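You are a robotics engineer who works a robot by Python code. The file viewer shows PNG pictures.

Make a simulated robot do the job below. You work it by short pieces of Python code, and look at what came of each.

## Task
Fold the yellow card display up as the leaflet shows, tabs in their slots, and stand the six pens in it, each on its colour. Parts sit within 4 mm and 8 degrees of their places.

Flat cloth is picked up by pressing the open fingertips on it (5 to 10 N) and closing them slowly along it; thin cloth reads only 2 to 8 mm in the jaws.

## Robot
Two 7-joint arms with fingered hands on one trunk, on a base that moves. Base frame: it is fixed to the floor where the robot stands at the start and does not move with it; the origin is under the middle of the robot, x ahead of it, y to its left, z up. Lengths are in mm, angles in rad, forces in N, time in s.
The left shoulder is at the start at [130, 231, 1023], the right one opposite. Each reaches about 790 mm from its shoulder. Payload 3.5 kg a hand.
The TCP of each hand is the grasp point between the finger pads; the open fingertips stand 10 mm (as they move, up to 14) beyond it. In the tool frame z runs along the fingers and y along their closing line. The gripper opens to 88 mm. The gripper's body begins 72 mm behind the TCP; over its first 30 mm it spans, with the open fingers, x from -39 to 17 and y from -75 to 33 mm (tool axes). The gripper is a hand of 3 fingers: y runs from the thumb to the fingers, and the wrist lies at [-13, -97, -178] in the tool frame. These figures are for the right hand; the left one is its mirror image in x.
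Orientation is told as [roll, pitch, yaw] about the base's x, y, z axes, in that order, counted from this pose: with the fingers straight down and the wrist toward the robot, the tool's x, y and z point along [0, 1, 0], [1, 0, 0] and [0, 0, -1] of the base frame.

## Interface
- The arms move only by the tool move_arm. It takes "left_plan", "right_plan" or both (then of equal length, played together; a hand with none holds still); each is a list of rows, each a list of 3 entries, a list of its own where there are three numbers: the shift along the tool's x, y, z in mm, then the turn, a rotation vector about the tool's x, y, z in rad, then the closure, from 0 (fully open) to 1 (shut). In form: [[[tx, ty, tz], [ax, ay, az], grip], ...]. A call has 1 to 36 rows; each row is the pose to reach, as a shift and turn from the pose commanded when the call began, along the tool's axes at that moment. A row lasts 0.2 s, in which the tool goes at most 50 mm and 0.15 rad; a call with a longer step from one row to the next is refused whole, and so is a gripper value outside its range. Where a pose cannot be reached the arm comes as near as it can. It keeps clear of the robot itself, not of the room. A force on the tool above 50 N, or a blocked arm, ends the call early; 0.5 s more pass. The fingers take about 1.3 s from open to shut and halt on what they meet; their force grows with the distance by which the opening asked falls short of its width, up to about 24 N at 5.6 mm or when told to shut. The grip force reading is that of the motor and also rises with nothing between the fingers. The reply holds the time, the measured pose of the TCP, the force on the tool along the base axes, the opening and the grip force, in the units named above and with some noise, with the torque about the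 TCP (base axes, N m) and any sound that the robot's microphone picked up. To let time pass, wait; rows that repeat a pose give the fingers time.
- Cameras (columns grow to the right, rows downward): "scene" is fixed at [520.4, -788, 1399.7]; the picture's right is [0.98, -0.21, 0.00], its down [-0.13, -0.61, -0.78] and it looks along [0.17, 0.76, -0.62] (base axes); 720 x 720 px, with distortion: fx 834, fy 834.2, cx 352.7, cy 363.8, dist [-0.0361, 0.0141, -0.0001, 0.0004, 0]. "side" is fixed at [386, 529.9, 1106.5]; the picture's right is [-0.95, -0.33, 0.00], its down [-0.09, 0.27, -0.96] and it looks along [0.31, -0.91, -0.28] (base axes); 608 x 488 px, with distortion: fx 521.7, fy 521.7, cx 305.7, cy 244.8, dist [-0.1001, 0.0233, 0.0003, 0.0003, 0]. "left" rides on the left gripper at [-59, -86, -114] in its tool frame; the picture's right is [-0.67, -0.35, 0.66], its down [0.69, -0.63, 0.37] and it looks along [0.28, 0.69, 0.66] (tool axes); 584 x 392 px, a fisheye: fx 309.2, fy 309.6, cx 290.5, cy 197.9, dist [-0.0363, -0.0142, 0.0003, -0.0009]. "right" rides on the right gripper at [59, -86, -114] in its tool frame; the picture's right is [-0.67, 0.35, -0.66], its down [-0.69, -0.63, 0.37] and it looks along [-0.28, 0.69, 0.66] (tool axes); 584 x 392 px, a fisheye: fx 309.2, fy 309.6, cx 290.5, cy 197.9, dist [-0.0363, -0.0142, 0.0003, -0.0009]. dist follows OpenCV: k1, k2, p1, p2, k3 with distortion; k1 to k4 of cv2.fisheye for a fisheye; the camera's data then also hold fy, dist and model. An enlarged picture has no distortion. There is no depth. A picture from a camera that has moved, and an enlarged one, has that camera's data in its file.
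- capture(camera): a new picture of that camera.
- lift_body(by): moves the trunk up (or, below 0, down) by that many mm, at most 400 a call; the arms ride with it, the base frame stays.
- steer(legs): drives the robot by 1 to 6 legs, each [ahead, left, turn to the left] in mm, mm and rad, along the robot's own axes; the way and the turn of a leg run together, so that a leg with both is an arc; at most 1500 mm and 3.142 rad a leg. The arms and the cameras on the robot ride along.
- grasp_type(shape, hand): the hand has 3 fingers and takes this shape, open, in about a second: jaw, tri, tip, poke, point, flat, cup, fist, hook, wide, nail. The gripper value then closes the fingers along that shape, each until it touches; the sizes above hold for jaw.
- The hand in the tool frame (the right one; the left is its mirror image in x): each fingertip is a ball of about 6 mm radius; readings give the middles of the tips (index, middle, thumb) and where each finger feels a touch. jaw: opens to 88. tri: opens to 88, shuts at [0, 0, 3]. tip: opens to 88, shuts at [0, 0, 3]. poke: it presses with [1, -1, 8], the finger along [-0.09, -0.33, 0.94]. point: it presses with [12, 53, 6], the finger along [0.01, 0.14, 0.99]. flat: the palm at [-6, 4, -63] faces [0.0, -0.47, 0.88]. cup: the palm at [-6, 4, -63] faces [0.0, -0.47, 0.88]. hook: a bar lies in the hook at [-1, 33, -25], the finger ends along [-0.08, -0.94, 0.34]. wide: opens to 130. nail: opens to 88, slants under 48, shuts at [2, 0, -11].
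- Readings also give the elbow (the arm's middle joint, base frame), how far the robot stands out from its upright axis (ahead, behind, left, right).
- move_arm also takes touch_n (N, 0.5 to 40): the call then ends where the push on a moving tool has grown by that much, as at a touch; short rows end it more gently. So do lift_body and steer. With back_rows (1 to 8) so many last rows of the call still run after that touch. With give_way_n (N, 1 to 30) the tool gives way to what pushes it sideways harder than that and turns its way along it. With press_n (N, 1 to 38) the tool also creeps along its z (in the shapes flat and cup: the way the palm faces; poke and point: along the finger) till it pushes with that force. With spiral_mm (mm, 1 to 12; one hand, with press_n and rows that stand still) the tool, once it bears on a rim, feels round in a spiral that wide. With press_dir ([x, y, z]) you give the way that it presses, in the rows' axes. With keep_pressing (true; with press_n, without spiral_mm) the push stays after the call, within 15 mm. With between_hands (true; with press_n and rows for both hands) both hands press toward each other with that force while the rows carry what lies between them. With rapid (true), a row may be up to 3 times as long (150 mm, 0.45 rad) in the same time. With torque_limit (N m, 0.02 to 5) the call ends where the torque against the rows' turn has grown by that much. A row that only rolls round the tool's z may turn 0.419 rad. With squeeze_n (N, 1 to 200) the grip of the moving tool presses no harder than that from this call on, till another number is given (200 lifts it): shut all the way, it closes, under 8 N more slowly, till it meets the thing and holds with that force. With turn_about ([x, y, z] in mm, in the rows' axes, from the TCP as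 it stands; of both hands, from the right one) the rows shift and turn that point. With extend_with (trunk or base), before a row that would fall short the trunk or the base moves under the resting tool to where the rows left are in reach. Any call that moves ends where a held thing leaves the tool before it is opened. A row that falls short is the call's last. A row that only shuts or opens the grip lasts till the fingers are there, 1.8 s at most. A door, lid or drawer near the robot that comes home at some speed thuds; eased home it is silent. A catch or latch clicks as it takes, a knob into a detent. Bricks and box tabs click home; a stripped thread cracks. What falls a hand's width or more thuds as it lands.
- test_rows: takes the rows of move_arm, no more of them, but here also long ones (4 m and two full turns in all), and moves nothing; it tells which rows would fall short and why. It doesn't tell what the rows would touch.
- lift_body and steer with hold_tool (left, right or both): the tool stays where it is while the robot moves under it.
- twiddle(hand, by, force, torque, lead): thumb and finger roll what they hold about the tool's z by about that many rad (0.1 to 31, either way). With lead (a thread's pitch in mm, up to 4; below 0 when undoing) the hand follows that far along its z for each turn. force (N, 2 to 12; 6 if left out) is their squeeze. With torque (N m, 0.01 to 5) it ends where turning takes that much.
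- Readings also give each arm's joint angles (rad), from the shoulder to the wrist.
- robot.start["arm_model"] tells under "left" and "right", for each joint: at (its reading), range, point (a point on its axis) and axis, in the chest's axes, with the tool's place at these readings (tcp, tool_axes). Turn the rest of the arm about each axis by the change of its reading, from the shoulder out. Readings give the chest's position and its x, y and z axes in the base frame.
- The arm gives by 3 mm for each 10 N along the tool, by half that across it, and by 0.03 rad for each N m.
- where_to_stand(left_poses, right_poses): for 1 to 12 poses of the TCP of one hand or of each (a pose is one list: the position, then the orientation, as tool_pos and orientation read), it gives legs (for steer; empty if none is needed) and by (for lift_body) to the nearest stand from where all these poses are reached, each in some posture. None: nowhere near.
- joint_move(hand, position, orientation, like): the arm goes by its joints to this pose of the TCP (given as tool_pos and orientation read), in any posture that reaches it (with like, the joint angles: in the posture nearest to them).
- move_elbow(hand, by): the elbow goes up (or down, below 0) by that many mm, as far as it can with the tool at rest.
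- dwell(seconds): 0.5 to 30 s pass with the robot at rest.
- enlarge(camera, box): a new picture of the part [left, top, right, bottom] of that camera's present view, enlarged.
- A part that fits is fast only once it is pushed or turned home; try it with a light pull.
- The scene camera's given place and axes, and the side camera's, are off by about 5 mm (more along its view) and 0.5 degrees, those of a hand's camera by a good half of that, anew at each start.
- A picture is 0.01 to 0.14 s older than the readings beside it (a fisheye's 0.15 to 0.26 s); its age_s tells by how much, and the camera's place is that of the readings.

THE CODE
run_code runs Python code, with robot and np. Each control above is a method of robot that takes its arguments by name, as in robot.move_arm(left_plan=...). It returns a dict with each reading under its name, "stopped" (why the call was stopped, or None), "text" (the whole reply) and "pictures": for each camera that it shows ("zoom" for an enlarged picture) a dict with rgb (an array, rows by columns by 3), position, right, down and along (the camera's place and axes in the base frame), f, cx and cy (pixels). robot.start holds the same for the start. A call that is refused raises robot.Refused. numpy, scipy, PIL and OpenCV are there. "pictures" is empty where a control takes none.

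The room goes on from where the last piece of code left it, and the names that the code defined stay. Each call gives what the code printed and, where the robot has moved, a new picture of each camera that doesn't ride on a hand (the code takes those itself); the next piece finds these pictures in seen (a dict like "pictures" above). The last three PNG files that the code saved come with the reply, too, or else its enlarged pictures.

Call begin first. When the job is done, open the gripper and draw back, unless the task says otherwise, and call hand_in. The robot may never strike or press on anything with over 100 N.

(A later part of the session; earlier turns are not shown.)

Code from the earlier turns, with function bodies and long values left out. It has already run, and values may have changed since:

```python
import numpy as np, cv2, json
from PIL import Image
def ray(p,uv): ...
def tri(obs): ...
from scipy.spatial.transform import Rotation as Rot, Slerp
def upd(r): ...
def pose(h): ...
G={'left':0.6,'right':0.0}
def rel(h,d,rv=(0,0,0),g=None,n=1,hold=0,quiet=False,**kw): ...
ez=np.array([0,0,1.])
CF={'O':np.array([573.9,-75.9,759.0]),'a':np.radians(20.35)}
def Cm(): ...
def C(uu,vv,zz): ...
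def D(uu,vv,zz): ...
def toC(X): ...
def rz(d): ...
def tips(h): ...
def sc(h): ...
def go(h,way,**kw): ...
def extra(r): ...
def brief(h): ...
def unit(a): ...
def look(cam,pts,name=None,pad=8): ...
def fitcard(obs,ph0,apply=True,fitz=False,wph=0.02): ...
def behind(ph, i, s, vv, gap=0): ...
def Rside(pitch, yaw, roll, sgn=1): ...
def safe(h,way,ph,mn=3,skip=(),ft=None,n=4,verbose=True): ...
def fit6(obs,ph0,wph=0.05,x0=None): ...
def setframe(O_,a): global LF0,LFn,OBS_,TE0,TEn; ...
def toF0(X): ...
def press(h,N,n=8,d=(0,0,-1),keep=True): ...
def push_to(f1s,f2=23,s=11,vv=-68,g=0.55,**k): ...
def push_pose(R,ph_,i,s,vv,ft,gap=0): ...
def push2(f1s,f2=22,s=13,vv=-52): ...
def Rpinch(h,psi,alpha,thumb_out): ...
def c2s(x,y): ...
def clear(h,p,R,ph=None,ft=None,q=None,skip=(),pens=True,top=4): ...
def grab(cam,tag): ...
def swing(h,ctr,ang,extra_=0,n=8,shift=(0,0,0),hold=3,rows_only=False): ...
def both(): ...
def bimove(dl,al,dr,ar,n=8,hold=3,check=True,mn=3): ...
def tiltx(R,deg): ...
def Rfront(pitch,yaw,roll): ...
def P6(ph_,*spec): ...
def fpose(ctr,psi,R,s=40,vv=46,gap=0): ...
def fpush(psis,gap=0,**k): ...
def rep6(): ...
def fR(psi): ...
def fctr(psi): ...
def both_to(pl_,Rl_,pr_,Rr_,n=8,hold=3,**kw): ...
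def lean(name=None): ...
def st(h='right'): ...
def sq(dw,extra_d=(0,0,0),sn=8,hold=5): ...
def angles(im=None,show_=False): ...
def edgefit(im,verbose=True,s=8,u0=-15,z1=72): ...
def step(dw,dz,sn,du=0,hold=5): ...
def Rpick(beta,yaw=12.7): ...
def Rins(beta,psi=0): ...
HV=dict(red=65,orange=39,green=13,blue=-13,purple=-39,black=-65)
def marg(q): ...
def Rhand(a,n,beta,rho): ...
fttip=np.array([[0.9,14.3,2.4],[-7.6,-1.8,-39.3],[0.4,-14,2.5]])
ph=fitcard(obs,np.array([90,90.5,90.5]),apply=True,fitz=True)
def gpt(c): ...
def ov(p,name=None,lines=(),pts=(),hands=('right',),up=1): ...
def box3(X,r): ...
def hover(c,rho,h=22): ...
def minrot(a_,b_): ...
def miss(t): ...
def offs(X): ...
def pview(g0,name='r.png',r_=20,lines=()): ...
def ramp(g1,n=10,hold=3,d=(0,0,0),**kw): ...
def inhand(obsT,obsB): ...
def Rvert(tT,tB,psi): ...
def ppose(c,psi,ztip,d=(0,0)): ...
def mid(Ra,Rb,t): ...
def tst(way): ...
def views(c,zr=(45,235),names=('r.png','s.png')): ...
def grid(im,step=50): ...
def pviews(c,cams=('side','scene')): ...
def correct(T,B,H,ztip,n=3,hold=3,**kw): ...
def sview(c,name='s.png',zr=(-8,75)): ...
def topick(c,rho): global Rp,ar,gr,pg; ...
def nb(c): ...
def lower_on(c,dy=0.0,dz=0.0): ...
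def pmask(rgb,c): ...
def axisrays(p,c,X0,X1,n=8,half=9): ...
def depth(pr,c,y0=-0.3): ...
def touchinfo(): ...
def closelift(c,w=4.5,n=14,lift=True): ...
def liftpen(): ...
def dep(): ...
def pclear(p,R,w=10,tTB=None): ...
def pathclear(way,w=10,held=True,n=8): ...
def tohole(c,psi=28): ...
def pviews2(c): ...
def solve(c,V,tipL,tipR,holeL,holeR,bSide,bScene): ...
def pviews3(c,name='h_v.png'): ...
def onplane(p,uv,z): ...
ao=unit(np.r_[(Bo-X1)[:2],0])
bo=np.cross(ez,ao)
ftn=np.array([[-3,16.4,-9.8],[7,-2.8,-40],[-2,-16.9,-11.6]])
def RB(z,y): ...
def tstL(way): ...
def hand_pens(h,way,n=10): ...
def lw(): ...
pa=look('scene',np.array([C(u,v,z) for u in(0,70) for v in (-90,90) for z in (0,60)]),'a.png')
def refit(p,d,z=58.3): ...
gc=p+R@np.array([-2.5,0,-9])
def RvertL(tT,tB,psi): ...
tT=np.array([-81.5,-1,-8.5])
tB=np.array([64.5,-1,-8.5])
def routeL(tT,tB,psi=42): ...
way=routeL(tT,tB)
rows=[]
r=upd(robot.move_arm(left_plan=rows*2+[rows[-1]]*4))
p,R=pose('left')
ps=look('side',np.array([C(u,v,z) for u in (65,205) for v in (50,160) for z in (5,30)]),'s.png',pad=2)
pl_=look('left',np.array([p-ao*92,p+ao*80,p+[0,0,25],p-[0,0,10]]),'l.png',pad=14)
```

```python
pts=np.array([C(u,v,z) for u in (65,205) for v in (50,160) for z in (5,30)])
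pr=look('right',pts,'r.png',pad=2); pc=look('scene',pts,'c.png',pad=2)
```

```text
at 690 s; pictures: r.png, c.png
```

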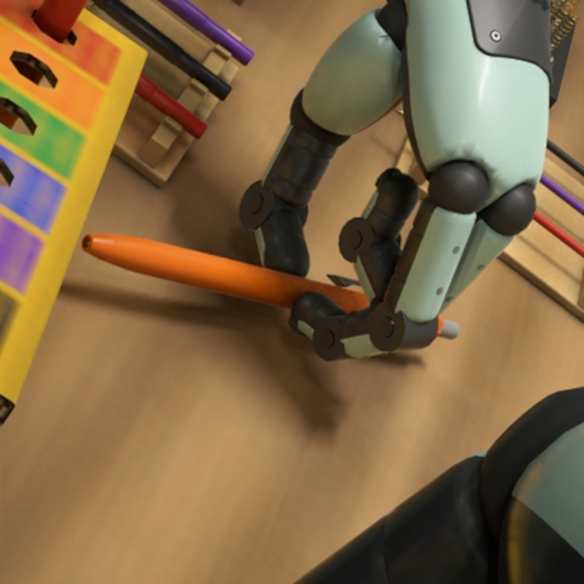

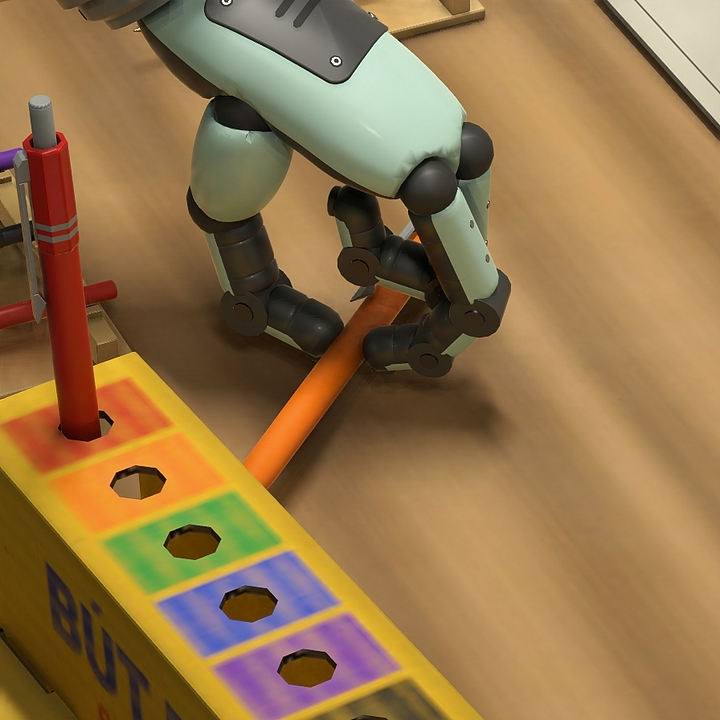

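```python
o1,d1=ray(pc,(258,472)); _,d2=ray(pc,(386,300)); nn=unit(np.cross(d1,d2))
def onpl(p,uv): 
    o,d=ray(p,uv); return o+d*((o1-o)@nn)/(d@nn)
Tw,Bw=onpl(ps,(568,158)),onpl(ps,(84,348)); p,R=pose('left')
print(toC(Tw),toC(Bw),np.linalg.norm(Tw-Bw),R.T@(Tw-p),R.T@(Bw-p))
Tl,Bl=onpl(pl_,(473,89)),onpl(pl_,(46,488)); print(R.T@(Tl-p),R.T@(Bl-p),np.linalg.norm(Tl-Bl))
at=unit(R.T@(Bw-Tw)); gm=np.array([-2.3,-2.7,-9.3]); sT=(R.T@(Tl-p)-gm)@at
tT=gm+at*sT; tB=tT+at*146; print(tT,tB,at)
way=routeL(tT,tB); ok=safe('left',way[1:],ph,ft=ftn); hp=hand_pens('left',way); t=tstL(way+[(way[-1][0]-[0,0,76],way[-1][1],1)]); print(hp,t)
if ok and hp[0]>5 and 'short' not in t:
    go('left',way[:3],vmax=30,wmax=0.11,quiet=True); brief('left'); sc('left')
    go('left',way[3:],vmax=25,wmax=0.11,hold=4,quiet=True); brief('left'); sc('left'); lw()
    p,R=pose('left'); T,B=p+R@tT,p+R@tB; H=C(39,39,58); V={}
    for cam in ('left','right'): V[cam]=look(cam,np.r_[box3(T,12),box3(H,12)],pad=2)
    Image.fromarray(np.hstack([ov(V['left'],pts=[H],hands=()),ov(V['right'],pts=[H],hands=())])).save('h_v.png')
    for cam in ('side','scene'): V[cam]=look(cam,box3(B-[0,0,10],22),pad=2)
    a_=ov(V['side'],hands=()); b_=ov(V['scene'],hands=()); a_=np.vstack([a_,np.zeros((720-a_.shape[0],a_.shape[1],3),np.uint8)])
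    Image.fromarray(np.hstack([a_,b_])).save('f_v.png')
```

```text
[73.41 64.88 16.07] [190.96 151.77  13.45] 146.19915325823794 [-79.97  -3.57  -8.63] [66.17  0.29 -6.43]
[-78.78  -4.39  -7.3 ] [69.07 -0.56 -4.96] 147.91312605391005
[-78.72  -4.72 -10.45] [67.21 -0.86 -8.26] [1.   0.03 0.02]
worst ('thumbtip/kit', 54.0) q [ 1.17  0.34 -1.48  1.88  0.59 -2.75  1.26]
(np.float64(8.3), 'thumbtip', 'red') every row is in reach
l tcp [122.56  69.36 255.68] tip0 [118.79  58.84 252.65] F [0.23 0.34 0.1 ] w 3.7 touch [[-3.4, 2.2, -9.3], None, [-1.7, -6.7, -10.3]] press None
left tcp [122.56  69.36 255.68] tips [[118.8, 58.8, 252.6], [86.5, 41.1, 262.0], [106.3, 69.8, 254.0]] F [0.23 0.34 0.1 ] q [1.471, 0.567, -1.415, 1.983, 0.766, -2.541, 1.141] elb [-27.01 304.44 305.08]
l tcp [ 46.7   42.78 151.98] tip0 [ 42.66  31.64 149.26] F [-0.3  -0.35 -0.22] w 2.9 touch [[-3.2, 2.4, -8.9], None, [-2.3, -6.4, -8.9]] press None
left tcp [ 46.7   42.78 151.98] tips [[42.7, 31.6, 149.3], [10.7, 14.5, 158.5], [30.9, 42.8, 148.3]] F [-0.3  -0.35 -0.22] q [1.049, 0.321, -1.379, 1.897, 0.279, -2.55, 0.974] elb [-89.64 276.79 164.68]
   gf 3.8 [-2.7, 5.5, -10.5] [-3.2, -10.7, -11.8]
at 697 s; pictures: scene, side, h_v.png, f_v.png
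```

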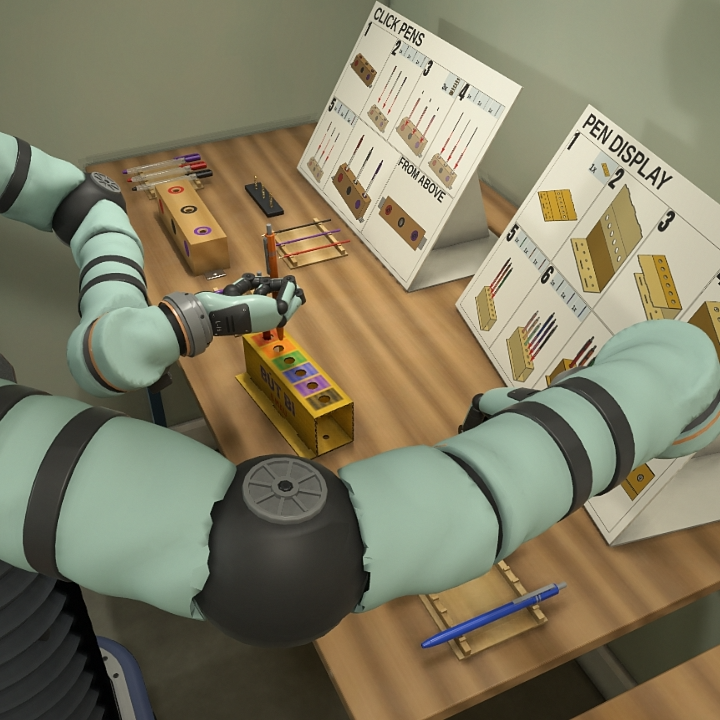

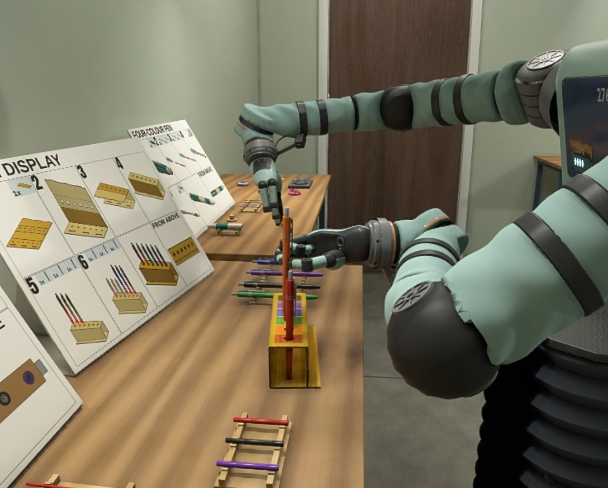

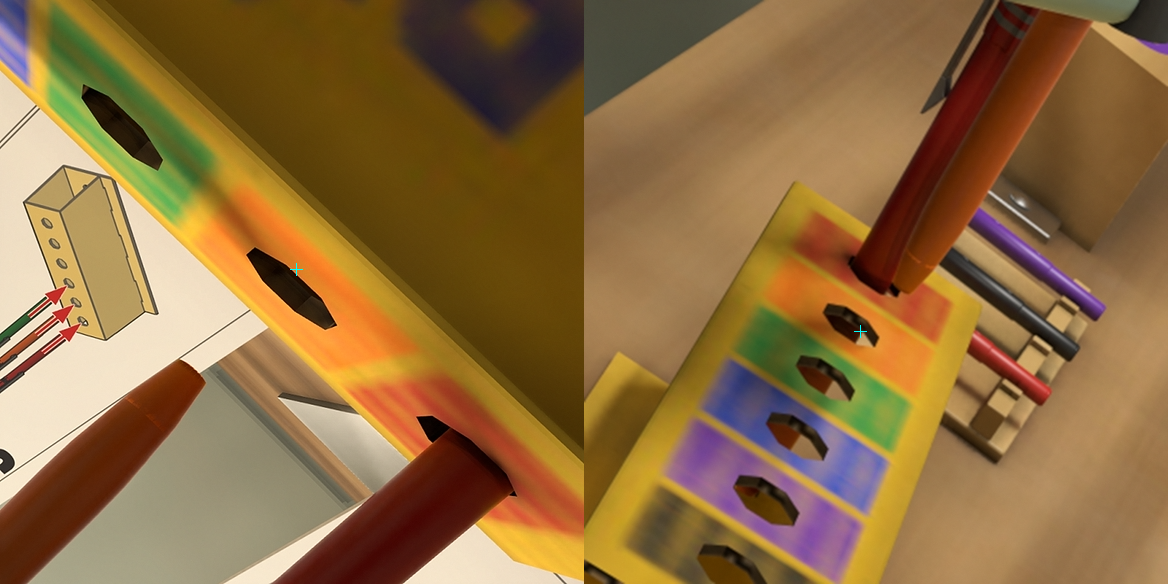

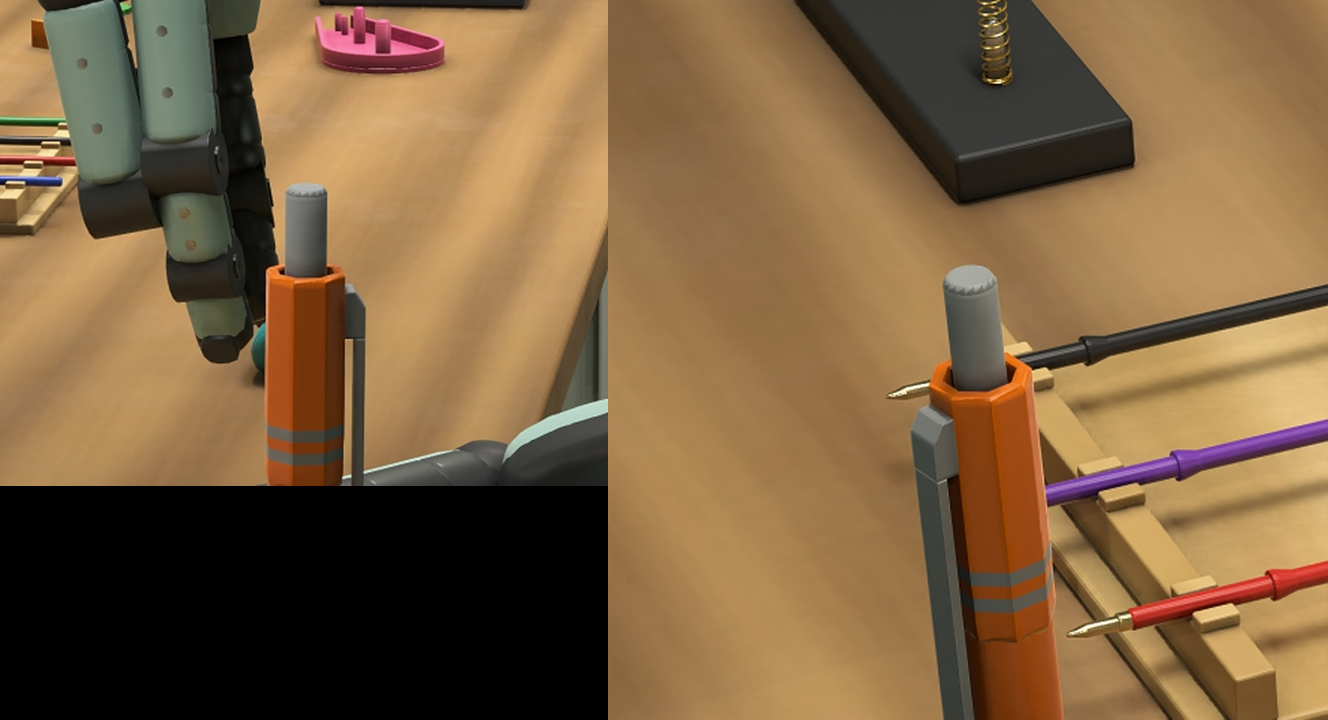

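```python
T,B,H=solve('orange',V,(194,370),(322,286),(291,288),(267,325),(306,189),(362,278))
def correct(T,B,H,ztip,n=3,hold=3,h='right',**kw):
    p,R=pose(h); dR=minrot(B-T,ez); Tn=np.r_[H[:2],CF['O'][2]+ztip]
    pn=Tn+dR@(p-T); rv=Rot.from_matrix(dR).as_rotvec(); print('shift',(Cm().T@(pn-p)).round(1),'turn',np.degrees(Cm().T@rv).round(1))
    return rel(h,pn-p,rv,n=n,hold=hold,quiet=True,**kw)
if abs(np.linalg.norm(B-T)-146)<3:
    r=correct(T,B,H,64,h='left',hold=1); brief('left')
    if not r['stopped']:
        r=rel('left',(0,0,-26),n=6,hold=3,touch_n=1.2,quiet=True); brief('left')
V3=pviews3('orange')
ps=look('side',np.array([C(u,39,z) for u in(0,70) for z in (-8,190)]),pad=2); ov(ps,'s.png',lines=[(C(39,39,0),C(39,39,186))],hands=());
pc=look('scene',np.array([C(u,39,z) for u in(0,70) for z in (0,195)]),pad=2); ov(pc,'c.png',lines=[(C(39,39,0),C(39,39,186))],hands=());
```

```text
T [42.12 39.34 71.46] [0.8, 0.8] H [37.26 39.63 59.01] [1.2, 1.2] 
T rel [43.95 38.66 70.84] B [ 39.47  41.37 216.2 ] [0.2, 0.2] len 145.5
shift [-2.4 -1.2 -6.9] turn [1.1 1.8 0. ]
l tcp [ 42.32  42.45 145.48] tip0 [ 38.19  31.37 142.66] F [ 0.3   0.53 -0.6 ] w 2.9 touch [[-3.6, 2.2, -8.9], None, [-2.5, -6.5, -8.5]] press None
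l tcp [ 43.95  43.13 120.68] tip0 [ 40.06  31.33 117.65] F [ 0.01 -0.01 -0.4 ] w 2.3 touch [[-1.6, 1.1, -7.7], None, [-0.8, -6.7, -8.6]] press None
at 700 s; pictures: scene, side, h_v.png, s.png, c.png
```

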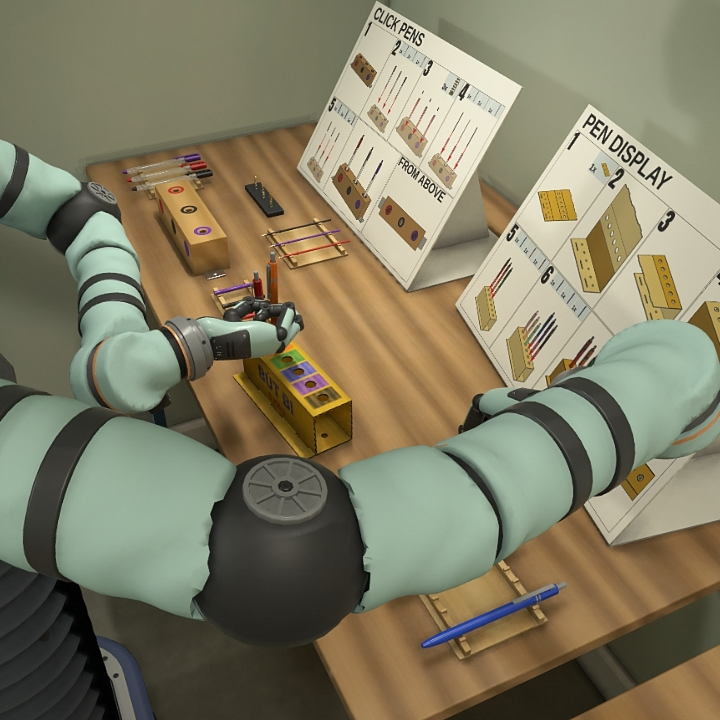

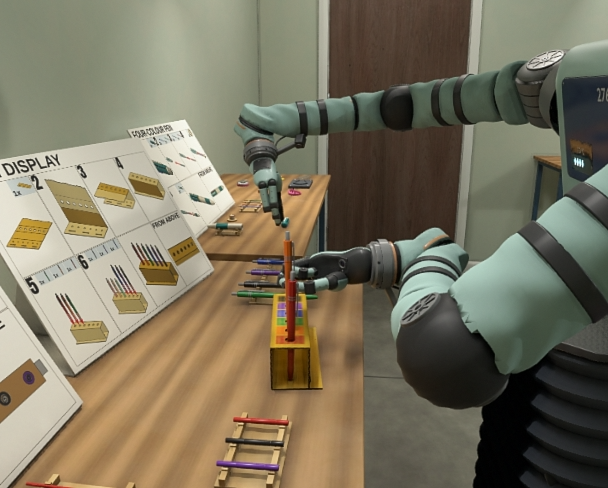

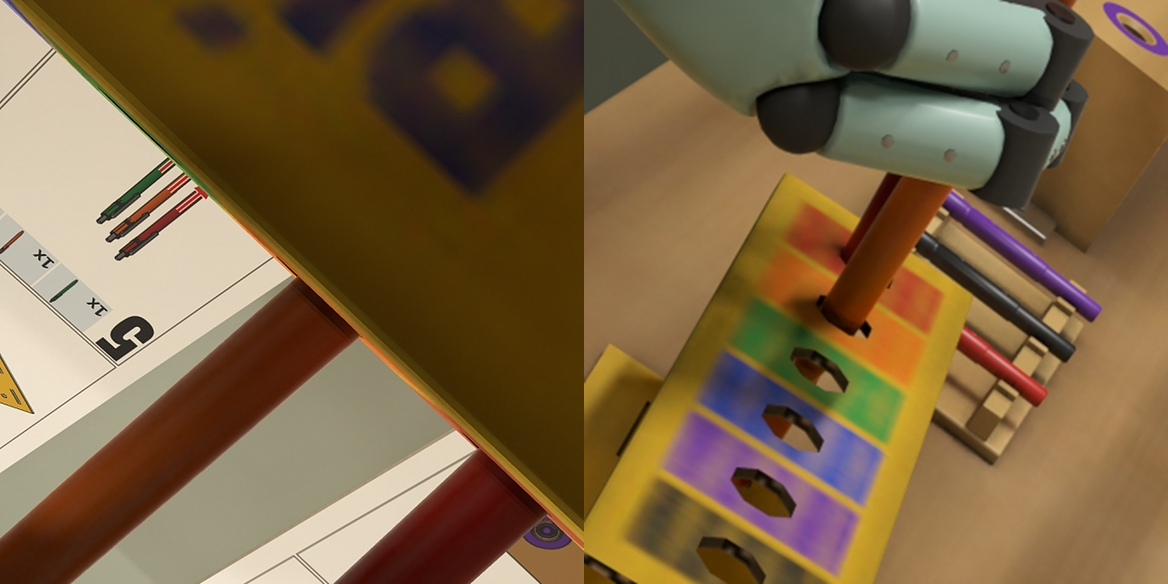

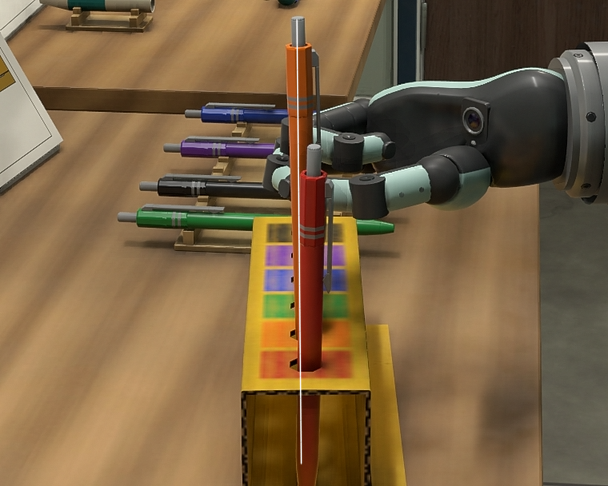

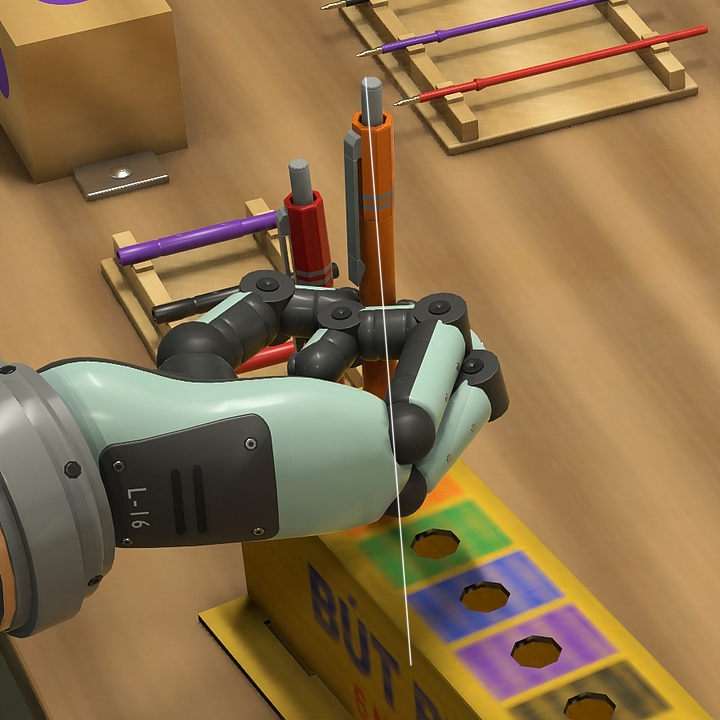

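```python
refit(pc,dict(green=(436,543),blue=(485,597),purple=(536,651),black=(589,707)))
B,rB=tri([(ps,(298,19)),(pc,(371,82))]); print(toC(B),rB)
pz=look('right',box3(C(39,39,50),22),'r.png',pad=1)
ps2=look('side',np.array([C(u,39,z) for u in(10,70) for z in (-8,75)]),'s.png',pad=2)
```

```text
shift [-0.9  2.7] turn 0.63 res [0.3 0.5 0.1 0.7]
[ 40.24  33.29 185.49] [0.4, 0.4]
at 700 s; pictures: r.png, s.png
```

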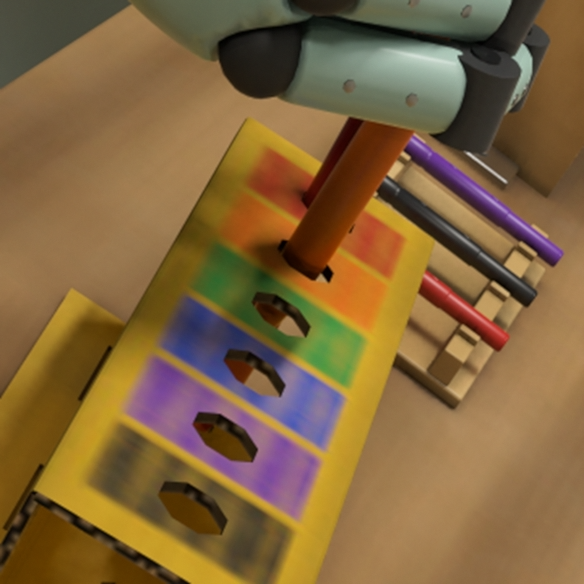

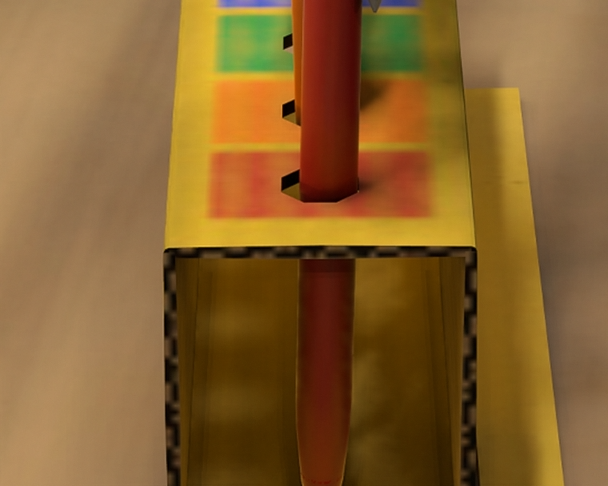

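```python
T=C(37.7,41,39.6); H=C(39,39,58)
r=correct(T,B,H,33,h='left',hold=1); brief('left')
if not r['stopped']:
    r=rel('left',(0,0,-23),n=6,hold=3,touch_n=1.2,quiet=True); brief('left')
def tops(c,z,name='f_v.png'):
    V={}
    for cam in ('side','scene'): V[cam]=look(cam,box3(C(39,HV[c],z-8),20),pad=2)
    a_=ov(V['side'],hands=(),lines=[(C(39,HV[c],z-40),C(39,HV[c],z))]); b_=ov(V['scene'],hands=(),lines=[(C(39,HV[c],z-40),C(39,HV[c],z))]); a_=np.vstack([a_,np.zeros((720-a_.shape[0],a_.shape[1],3),np.uint8)])
    Image.fromarray(np.hstack([a_,b_])).save(name); return V
V=tops('orange',156)
pc=look('scene',np.array([C(u,v,z) for u in(0,70) for v in (-90,20) for z in (0,60)]),pad=2); ov(pc,'c.png',pts=[C(39,HV[c],58.3) for c in HV],hands=())
pz=look('right',box3(C(39,39,50),22),'r.png',pad=1)
```

```text
shift [-0.1  2.3 -6.5] turn [-3. -1.  0.]
l tcp [ 43.59  41.35 113.68] tip0 [ 39.62  29.46 111.16] F [-0.36  0.46  0.  ] w 2.3 touch [[-2.7, 1.8, -7.1], None, [-1.1, -6.6, -8.1]] press None
l tcp [45.1  41.11 91.38] tip0 [41.13 29.22 88.86] F [-0.12 -0.06 -0.06] w 2.3 touch [[-2.2, 2.3, -6.8], None, [-0.8, -6.8, -7.7]] press None
at 703 s; pictures: scene, side, f_v.png, c.png, r.png
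```

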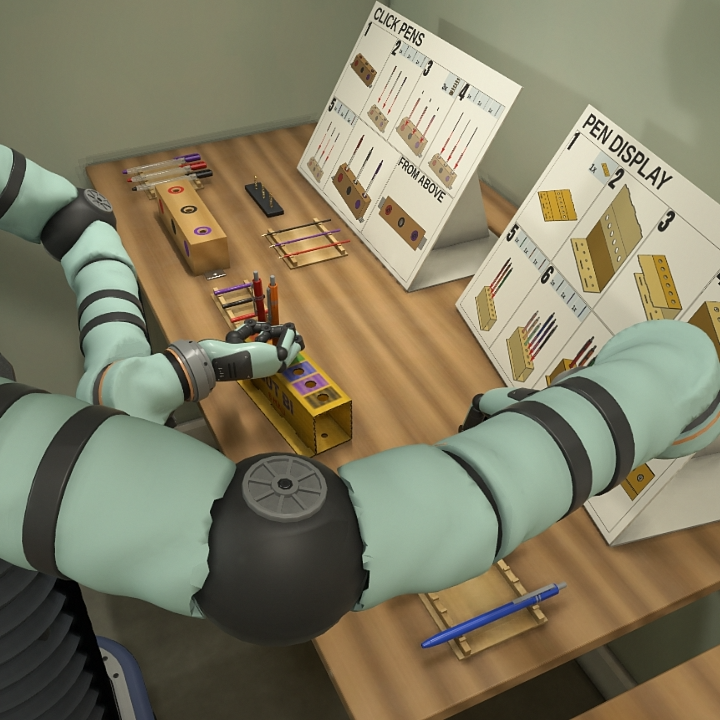

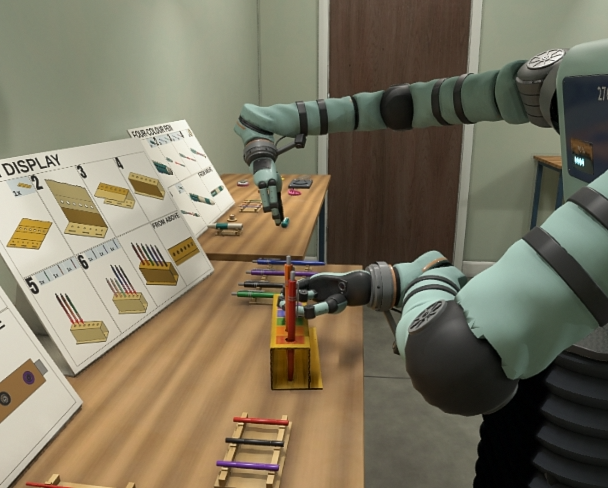

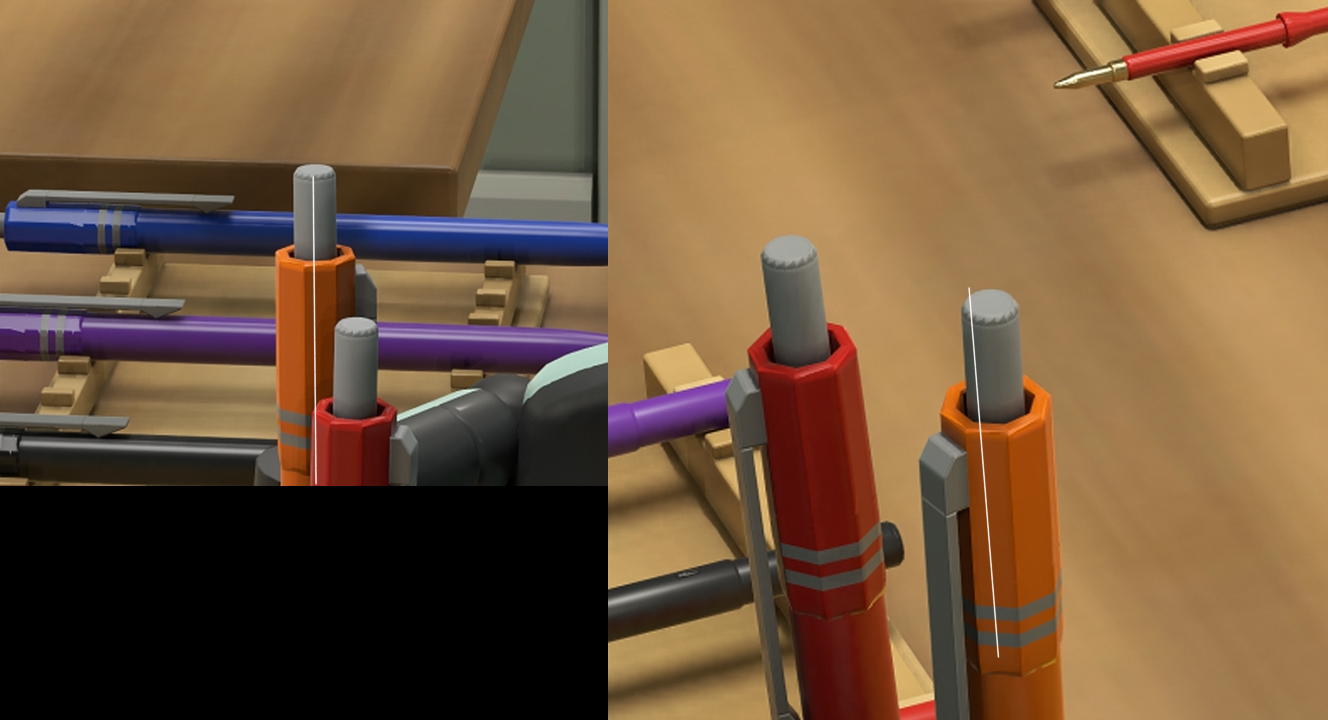

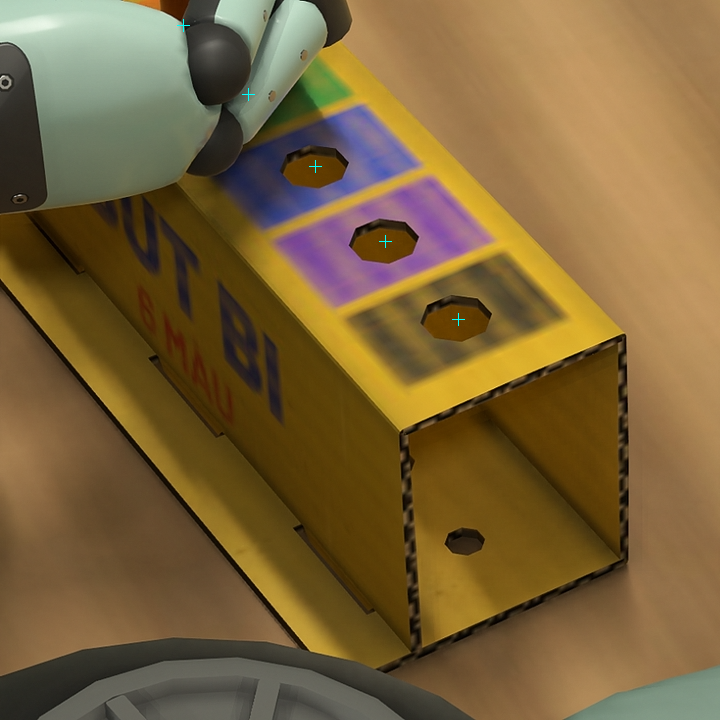

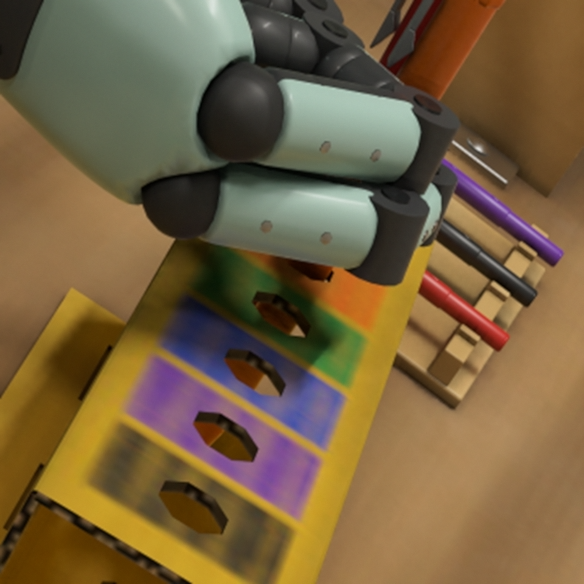

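```python
B,rB=tri([(V['side'],(314,170)),(V['scene'],(382,302))]); print(toC(B),rB)
Br,_=tri([(V['side'],(356,323)),(V['scene'],(181,249))]); print('red top',toC(Br))
X=[onplane(V['scene'],(1003-608,660),CF['O'][2]+118)]; print(toC(tri([(V['side'],(317,431)),(V['scene'],(1011-608,612))])[0]))
print(tips('left').round(1).tolist())
```

```text
[ 39.25  35.8  155.8 ] [0.3, 0.3]
red top [ 34.36  66.51 146.76]
[ 39.21  36.46 122.05]
[[41.1, 29.2, 88.9], [8.8, 13.5, 99.2], [29.9, 42.1, 89.0]]
at 703 s; pictures: none, as the robot has not moved
```

```python
r=rel('left',D(0,0.5,-9.5),n=7,hold=3,touch_n=1.2,quiet=True); brief('left')
V=tops('orange',147)
```

```text
> stopped in row 7 (left hand): the force on the tool changed by as much as was asked; the commanded pose now lies on the row's line, as far along as the tool got
l tcp [45.8  42.98 83.98] tip0 [41.83 31.09 81.46] F [0.29 0.21 2.1 ] w 3.0 touch [[-1.6, 2.3, -7.8], None, [-0.6, -6.8, -6.9]] press None
at 705 s; pictures: scene, side, f_v.png
```

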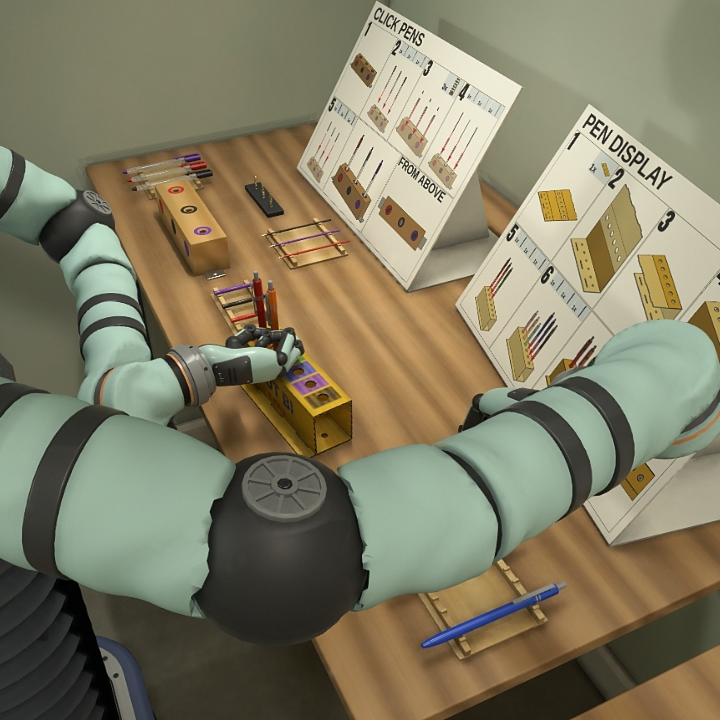

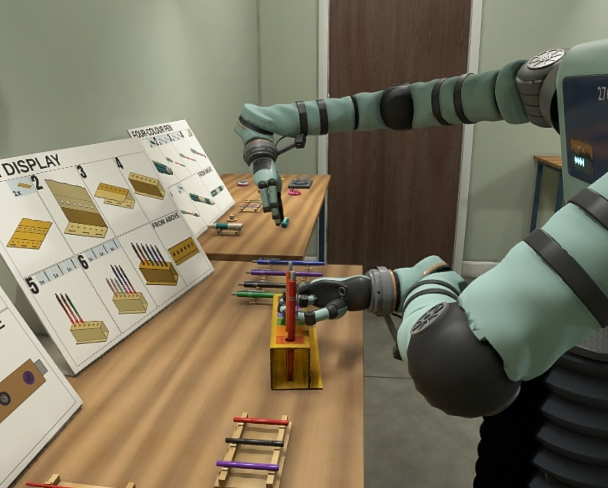

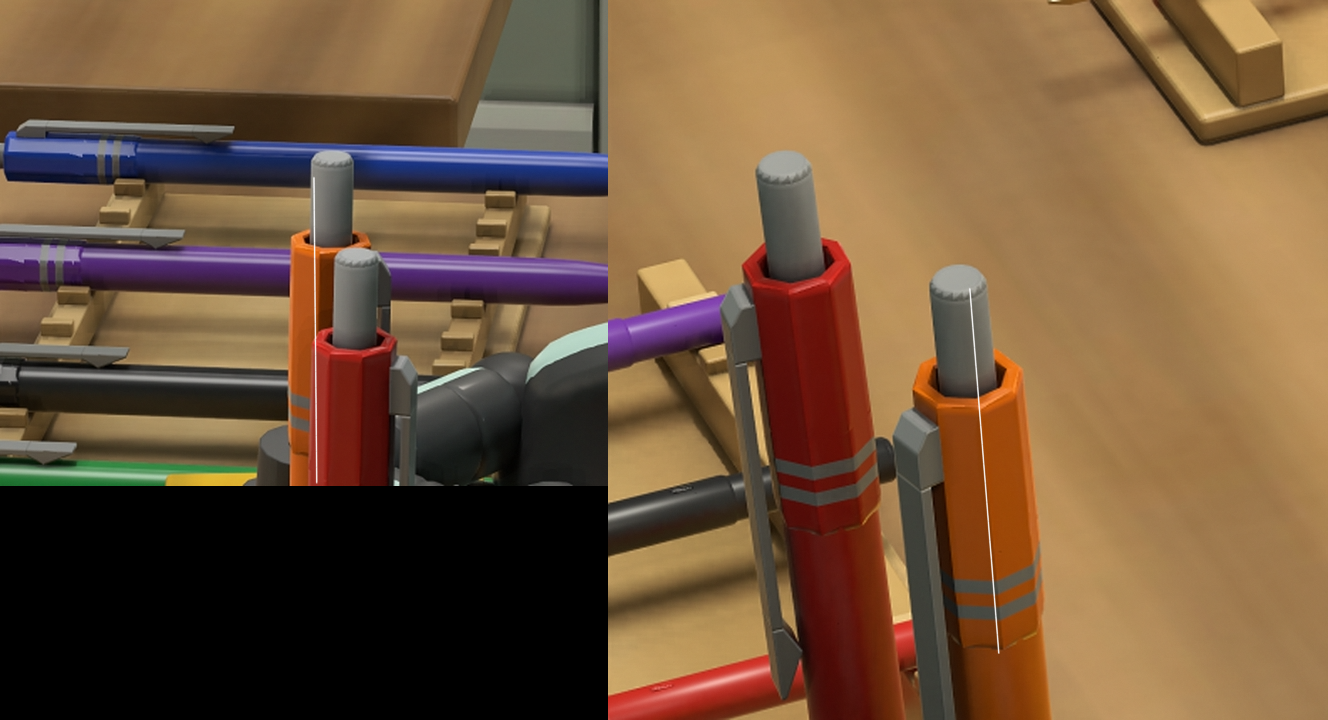

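```python
B,rB=tri([(V['side'],(332,158)),(V['scene'],(350,277))]); print(toC(B),rB)
M_,_=tri([(V['side'],(329,409)),(V['scene'],(991-608,586))]); print(toC(M_)); print('tip est',toC(B+unit(M_-B)*146.3))
Br,_=tri([(V['side'],(357,255)),(V['scene'],(175,163))]); print('red top',toC(Br))
ps2=look('side',box3(C(39,45,8),14),'s.png',pad=1)
pz=look('right',box3(C(39,10,40),40),'r.png',pad=1)
```

```text
[ 37.18  37.88 149.1 ] [0.4, 0.4]
[ 37.69  36.96 115.95]
tip est [39.43 33.83  2.88]
red top [ 34.37  66.75 146.74]
at 705 s; pictures: s.png, r.png
```

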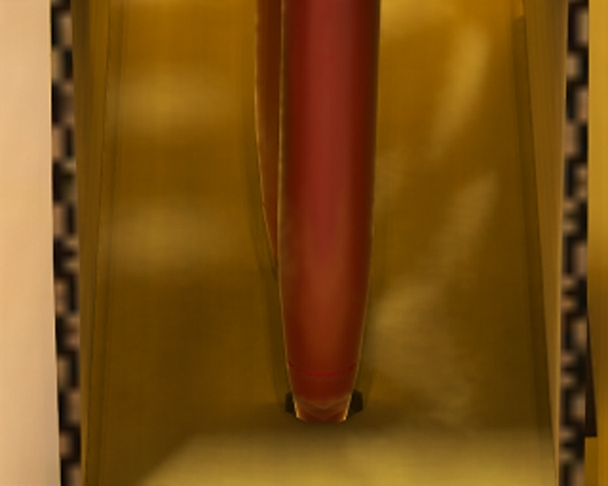

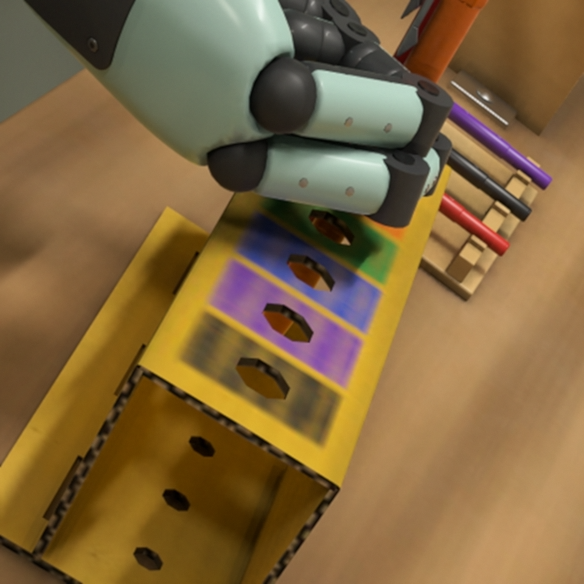

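```python
p,R=pose('right')
way=[(p+D(12,0,-78),R,G['right'])]
print(tst(way),clear('right',way[0][0],R,ph,ft=fttip))
go('right',way,hold=4,quiet=True); sc('right')
pz=look('right',box3(C(39,39,8),16),'r.png',pad=1); print(toC(pz['position'])); brief('left')
```

```text
every row is in reach [('thumbtip/pens', 13.0), ('indextip/pens', 15.0), ('thumb/pens', 27.0), ('index/pens', 28.0)]
right tcp [  66.83 -290.86   47.18] tips [[68.0, -273.9, 44.1], [82.7, -298.3, 83.3], [64.2, -307.5, 43.4]] F [ 0.04  0.04 -0.23] q [1.122, 0.827, -0.805, 0.805, 2.583, -1.958, -0.782] elb [-173.27 -370.68  260.68]
[  27.36 -383.36  164.94]
l tcp [44.64 41.6  84.58] tip0 [40.67 29.71 82.06] F [ 0.06 -0.27 -0.02] w 3.2 touch [[-1.7, 2.4, -7.1], None, [-2.5, -7.5, -8.7]] press None
at 707 s; pictures: scene, side, r.png
```

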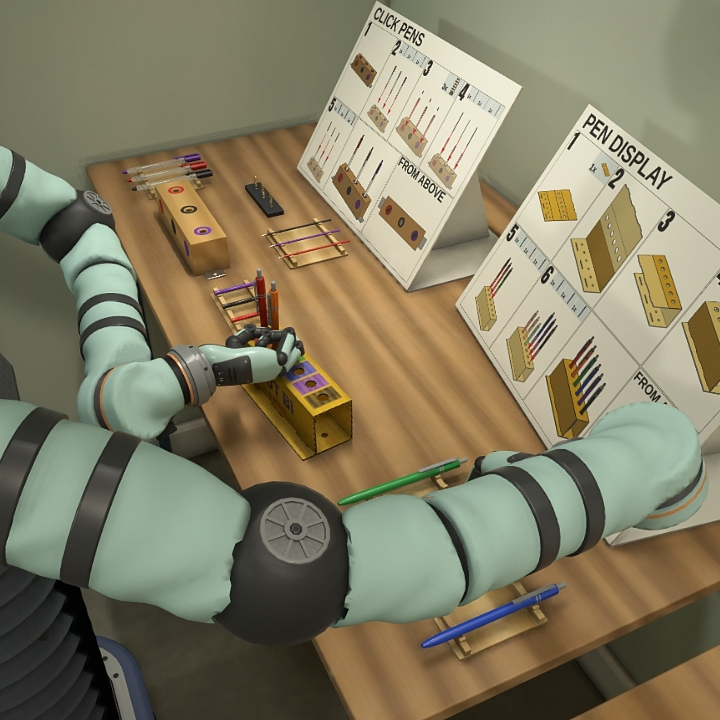

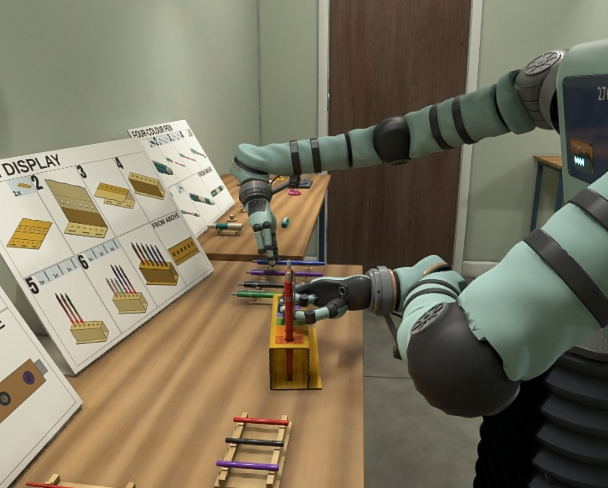

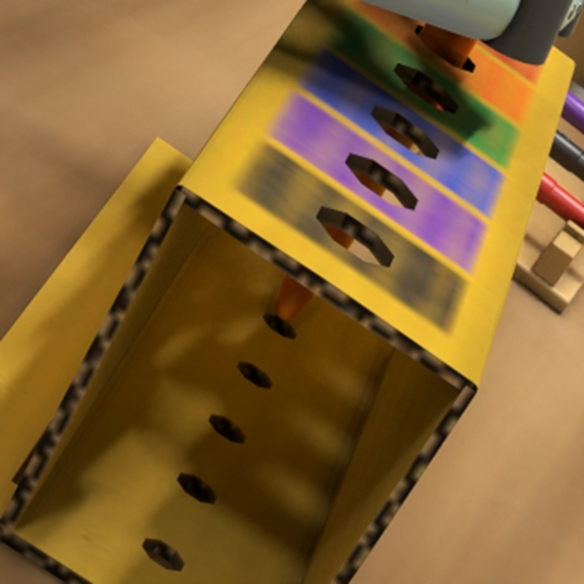

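```python
V=tops('orange',140)
pc=look('scene',np.array([C(u,v,z) for u in(0,70) for v in (-90,20) for z in (0,60)]),pad=2); ov(pc,'c.png',pts=[C(39,HV[c],58.3) for c in HV],hands=())
pl_=look('left',np.array([C(39,v,z) for v in (15,80) for z in (50,150)]),'l.png',pad=3)
```

```text
at 707 s; pictures: f_v.png, c.png, l.png
```

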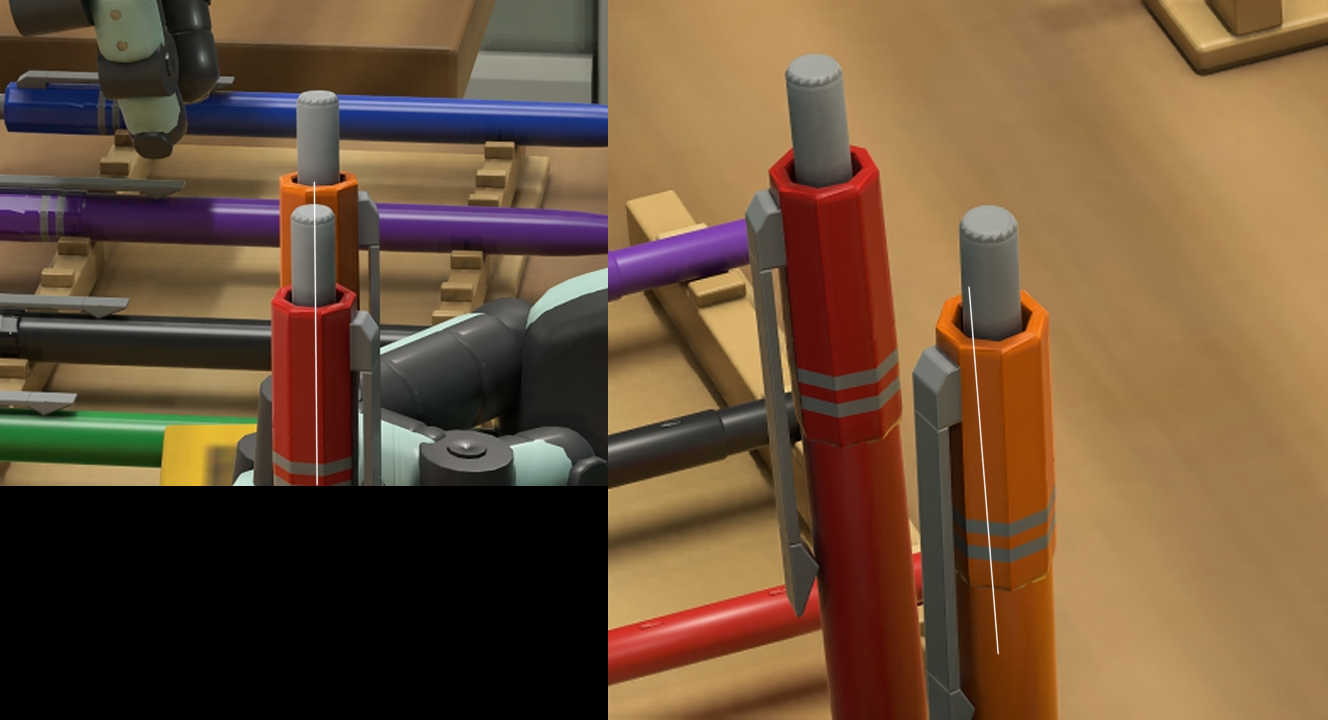

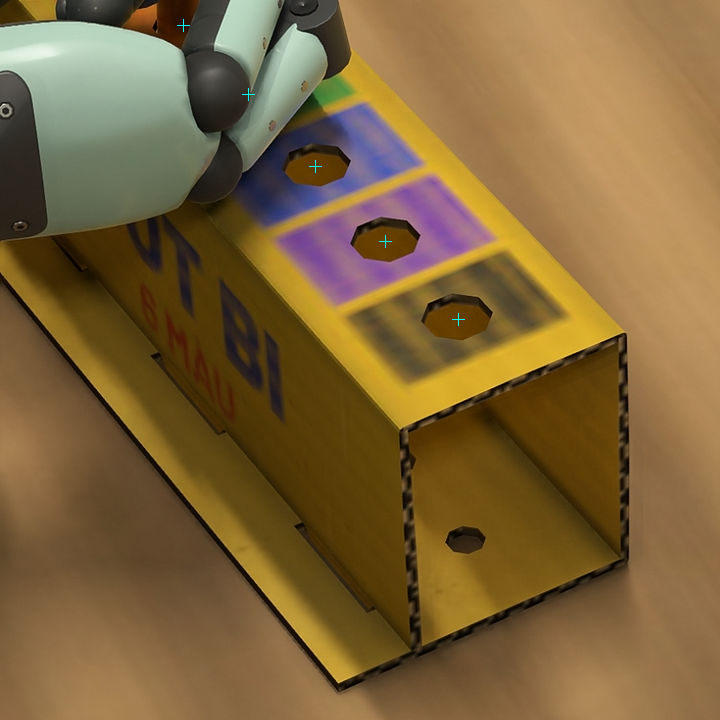

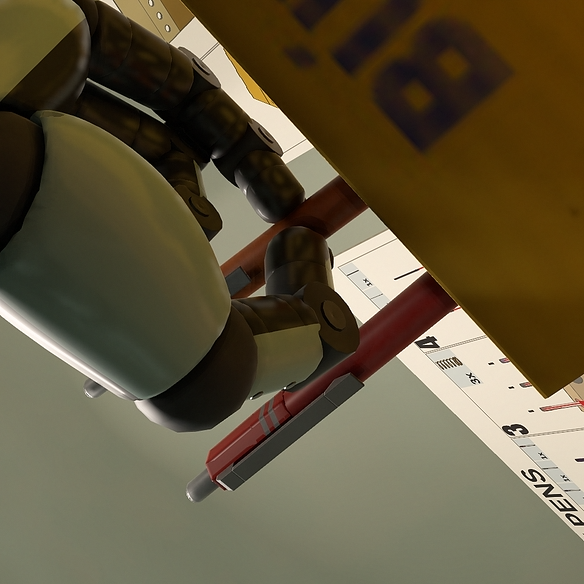

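```python
def onu(p,uv,u=39):
    o,d=ray(p,uv); n_=D(1,0,0); return toC(o+d*((C(u,0,0)-o)@n_)/(d@n_))
B,rB=tri([(V['side'],(318,97)),(V['scene'],(381,219))]); print('btn',toC(B),rB)
Br,_=tri([(V['side'],(313,212)),(V['scene'],(205,68))]); print('red btn',toC(Br))
print('left cam orange',onu(pl_,(353,192)),onu(pl_,(91,389)),'red',onu(pl_,(441,287)),onu(pl_,(193,493)))
print('scene barrel',onu(V['scene'],(1005-608,715),38.5))
hs_=[onplane(pz,uv,CF['O'][2]+2.2) for uv in ((163,554),(197,488),(227,428),(254,375),(280,325))]; print([toC(x).round(1) for x in hs_])
for z in (2.2,3.2): print(z,toC(onplane(pz,(285,313),CF['O'][2]+z))-toC(hs_[-1]))
```

```text
btn [ 38.9   34.22 149.4 ] [0.4, 0.4]
red btn [ 39.42  68.76 146.64]
left cam orange [39.   42.38 67.31] [ 39.    36.92 151.18] red [39.   68.66 67.03] [ 39.    71.59 148.07]
scene barrel [38.5  37.24 94.27]
[array([ 38.6, -63.2,   2.2]), array([ 38.7, -37.3,   2.2]), array([ 38.7, -11.4,   2.2]), array([38.7, 14. ,  2.2]), array([38.8, 40.4,  2.2])]
2.2 [-0.18  6.37  0.  ]
3.2 [-0.25  3.72  1.  ]
at 707 s; pictures: none, as the robot has not moved
```

```python
T=C(38.7,43.7,3.2); B=C(38.9,34.2,149.4)
r=rel('left',(0,0,3),n=2,quiet=True); T=T+[0,0,3]; B=B+[0,0,3]
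r=correct(T,B,C(39,39,58),6.2,h='left',n=4,hold=4); brief('left')
def tipview(c,name='r.png'):
    pz=look('right',box3(C(39,HV[c],8),10),name,pad=1); return pz
pz=tipview('orange')
V=tops('orange',147)
pl_=look('left',np.array([C(39,v,z) for v in (15,80) for z in (50,150)]),'l.png',pad=3)
```

```text
shift [0.2 0.6 0. ] turn [-3.7 -0.1  0. ]
l tcp [45.06 42.72 86.78] tip0 [41.09 30.69 85.07] F [ 0.05  0.06 -0.27] w 3.2 touch [[-1.7, 2.5, -7.2], None, [-2.4, -6.8, -8.1]] press None
at 709 s; pictures: scene, side, r.png, f_v.png, l.png
```

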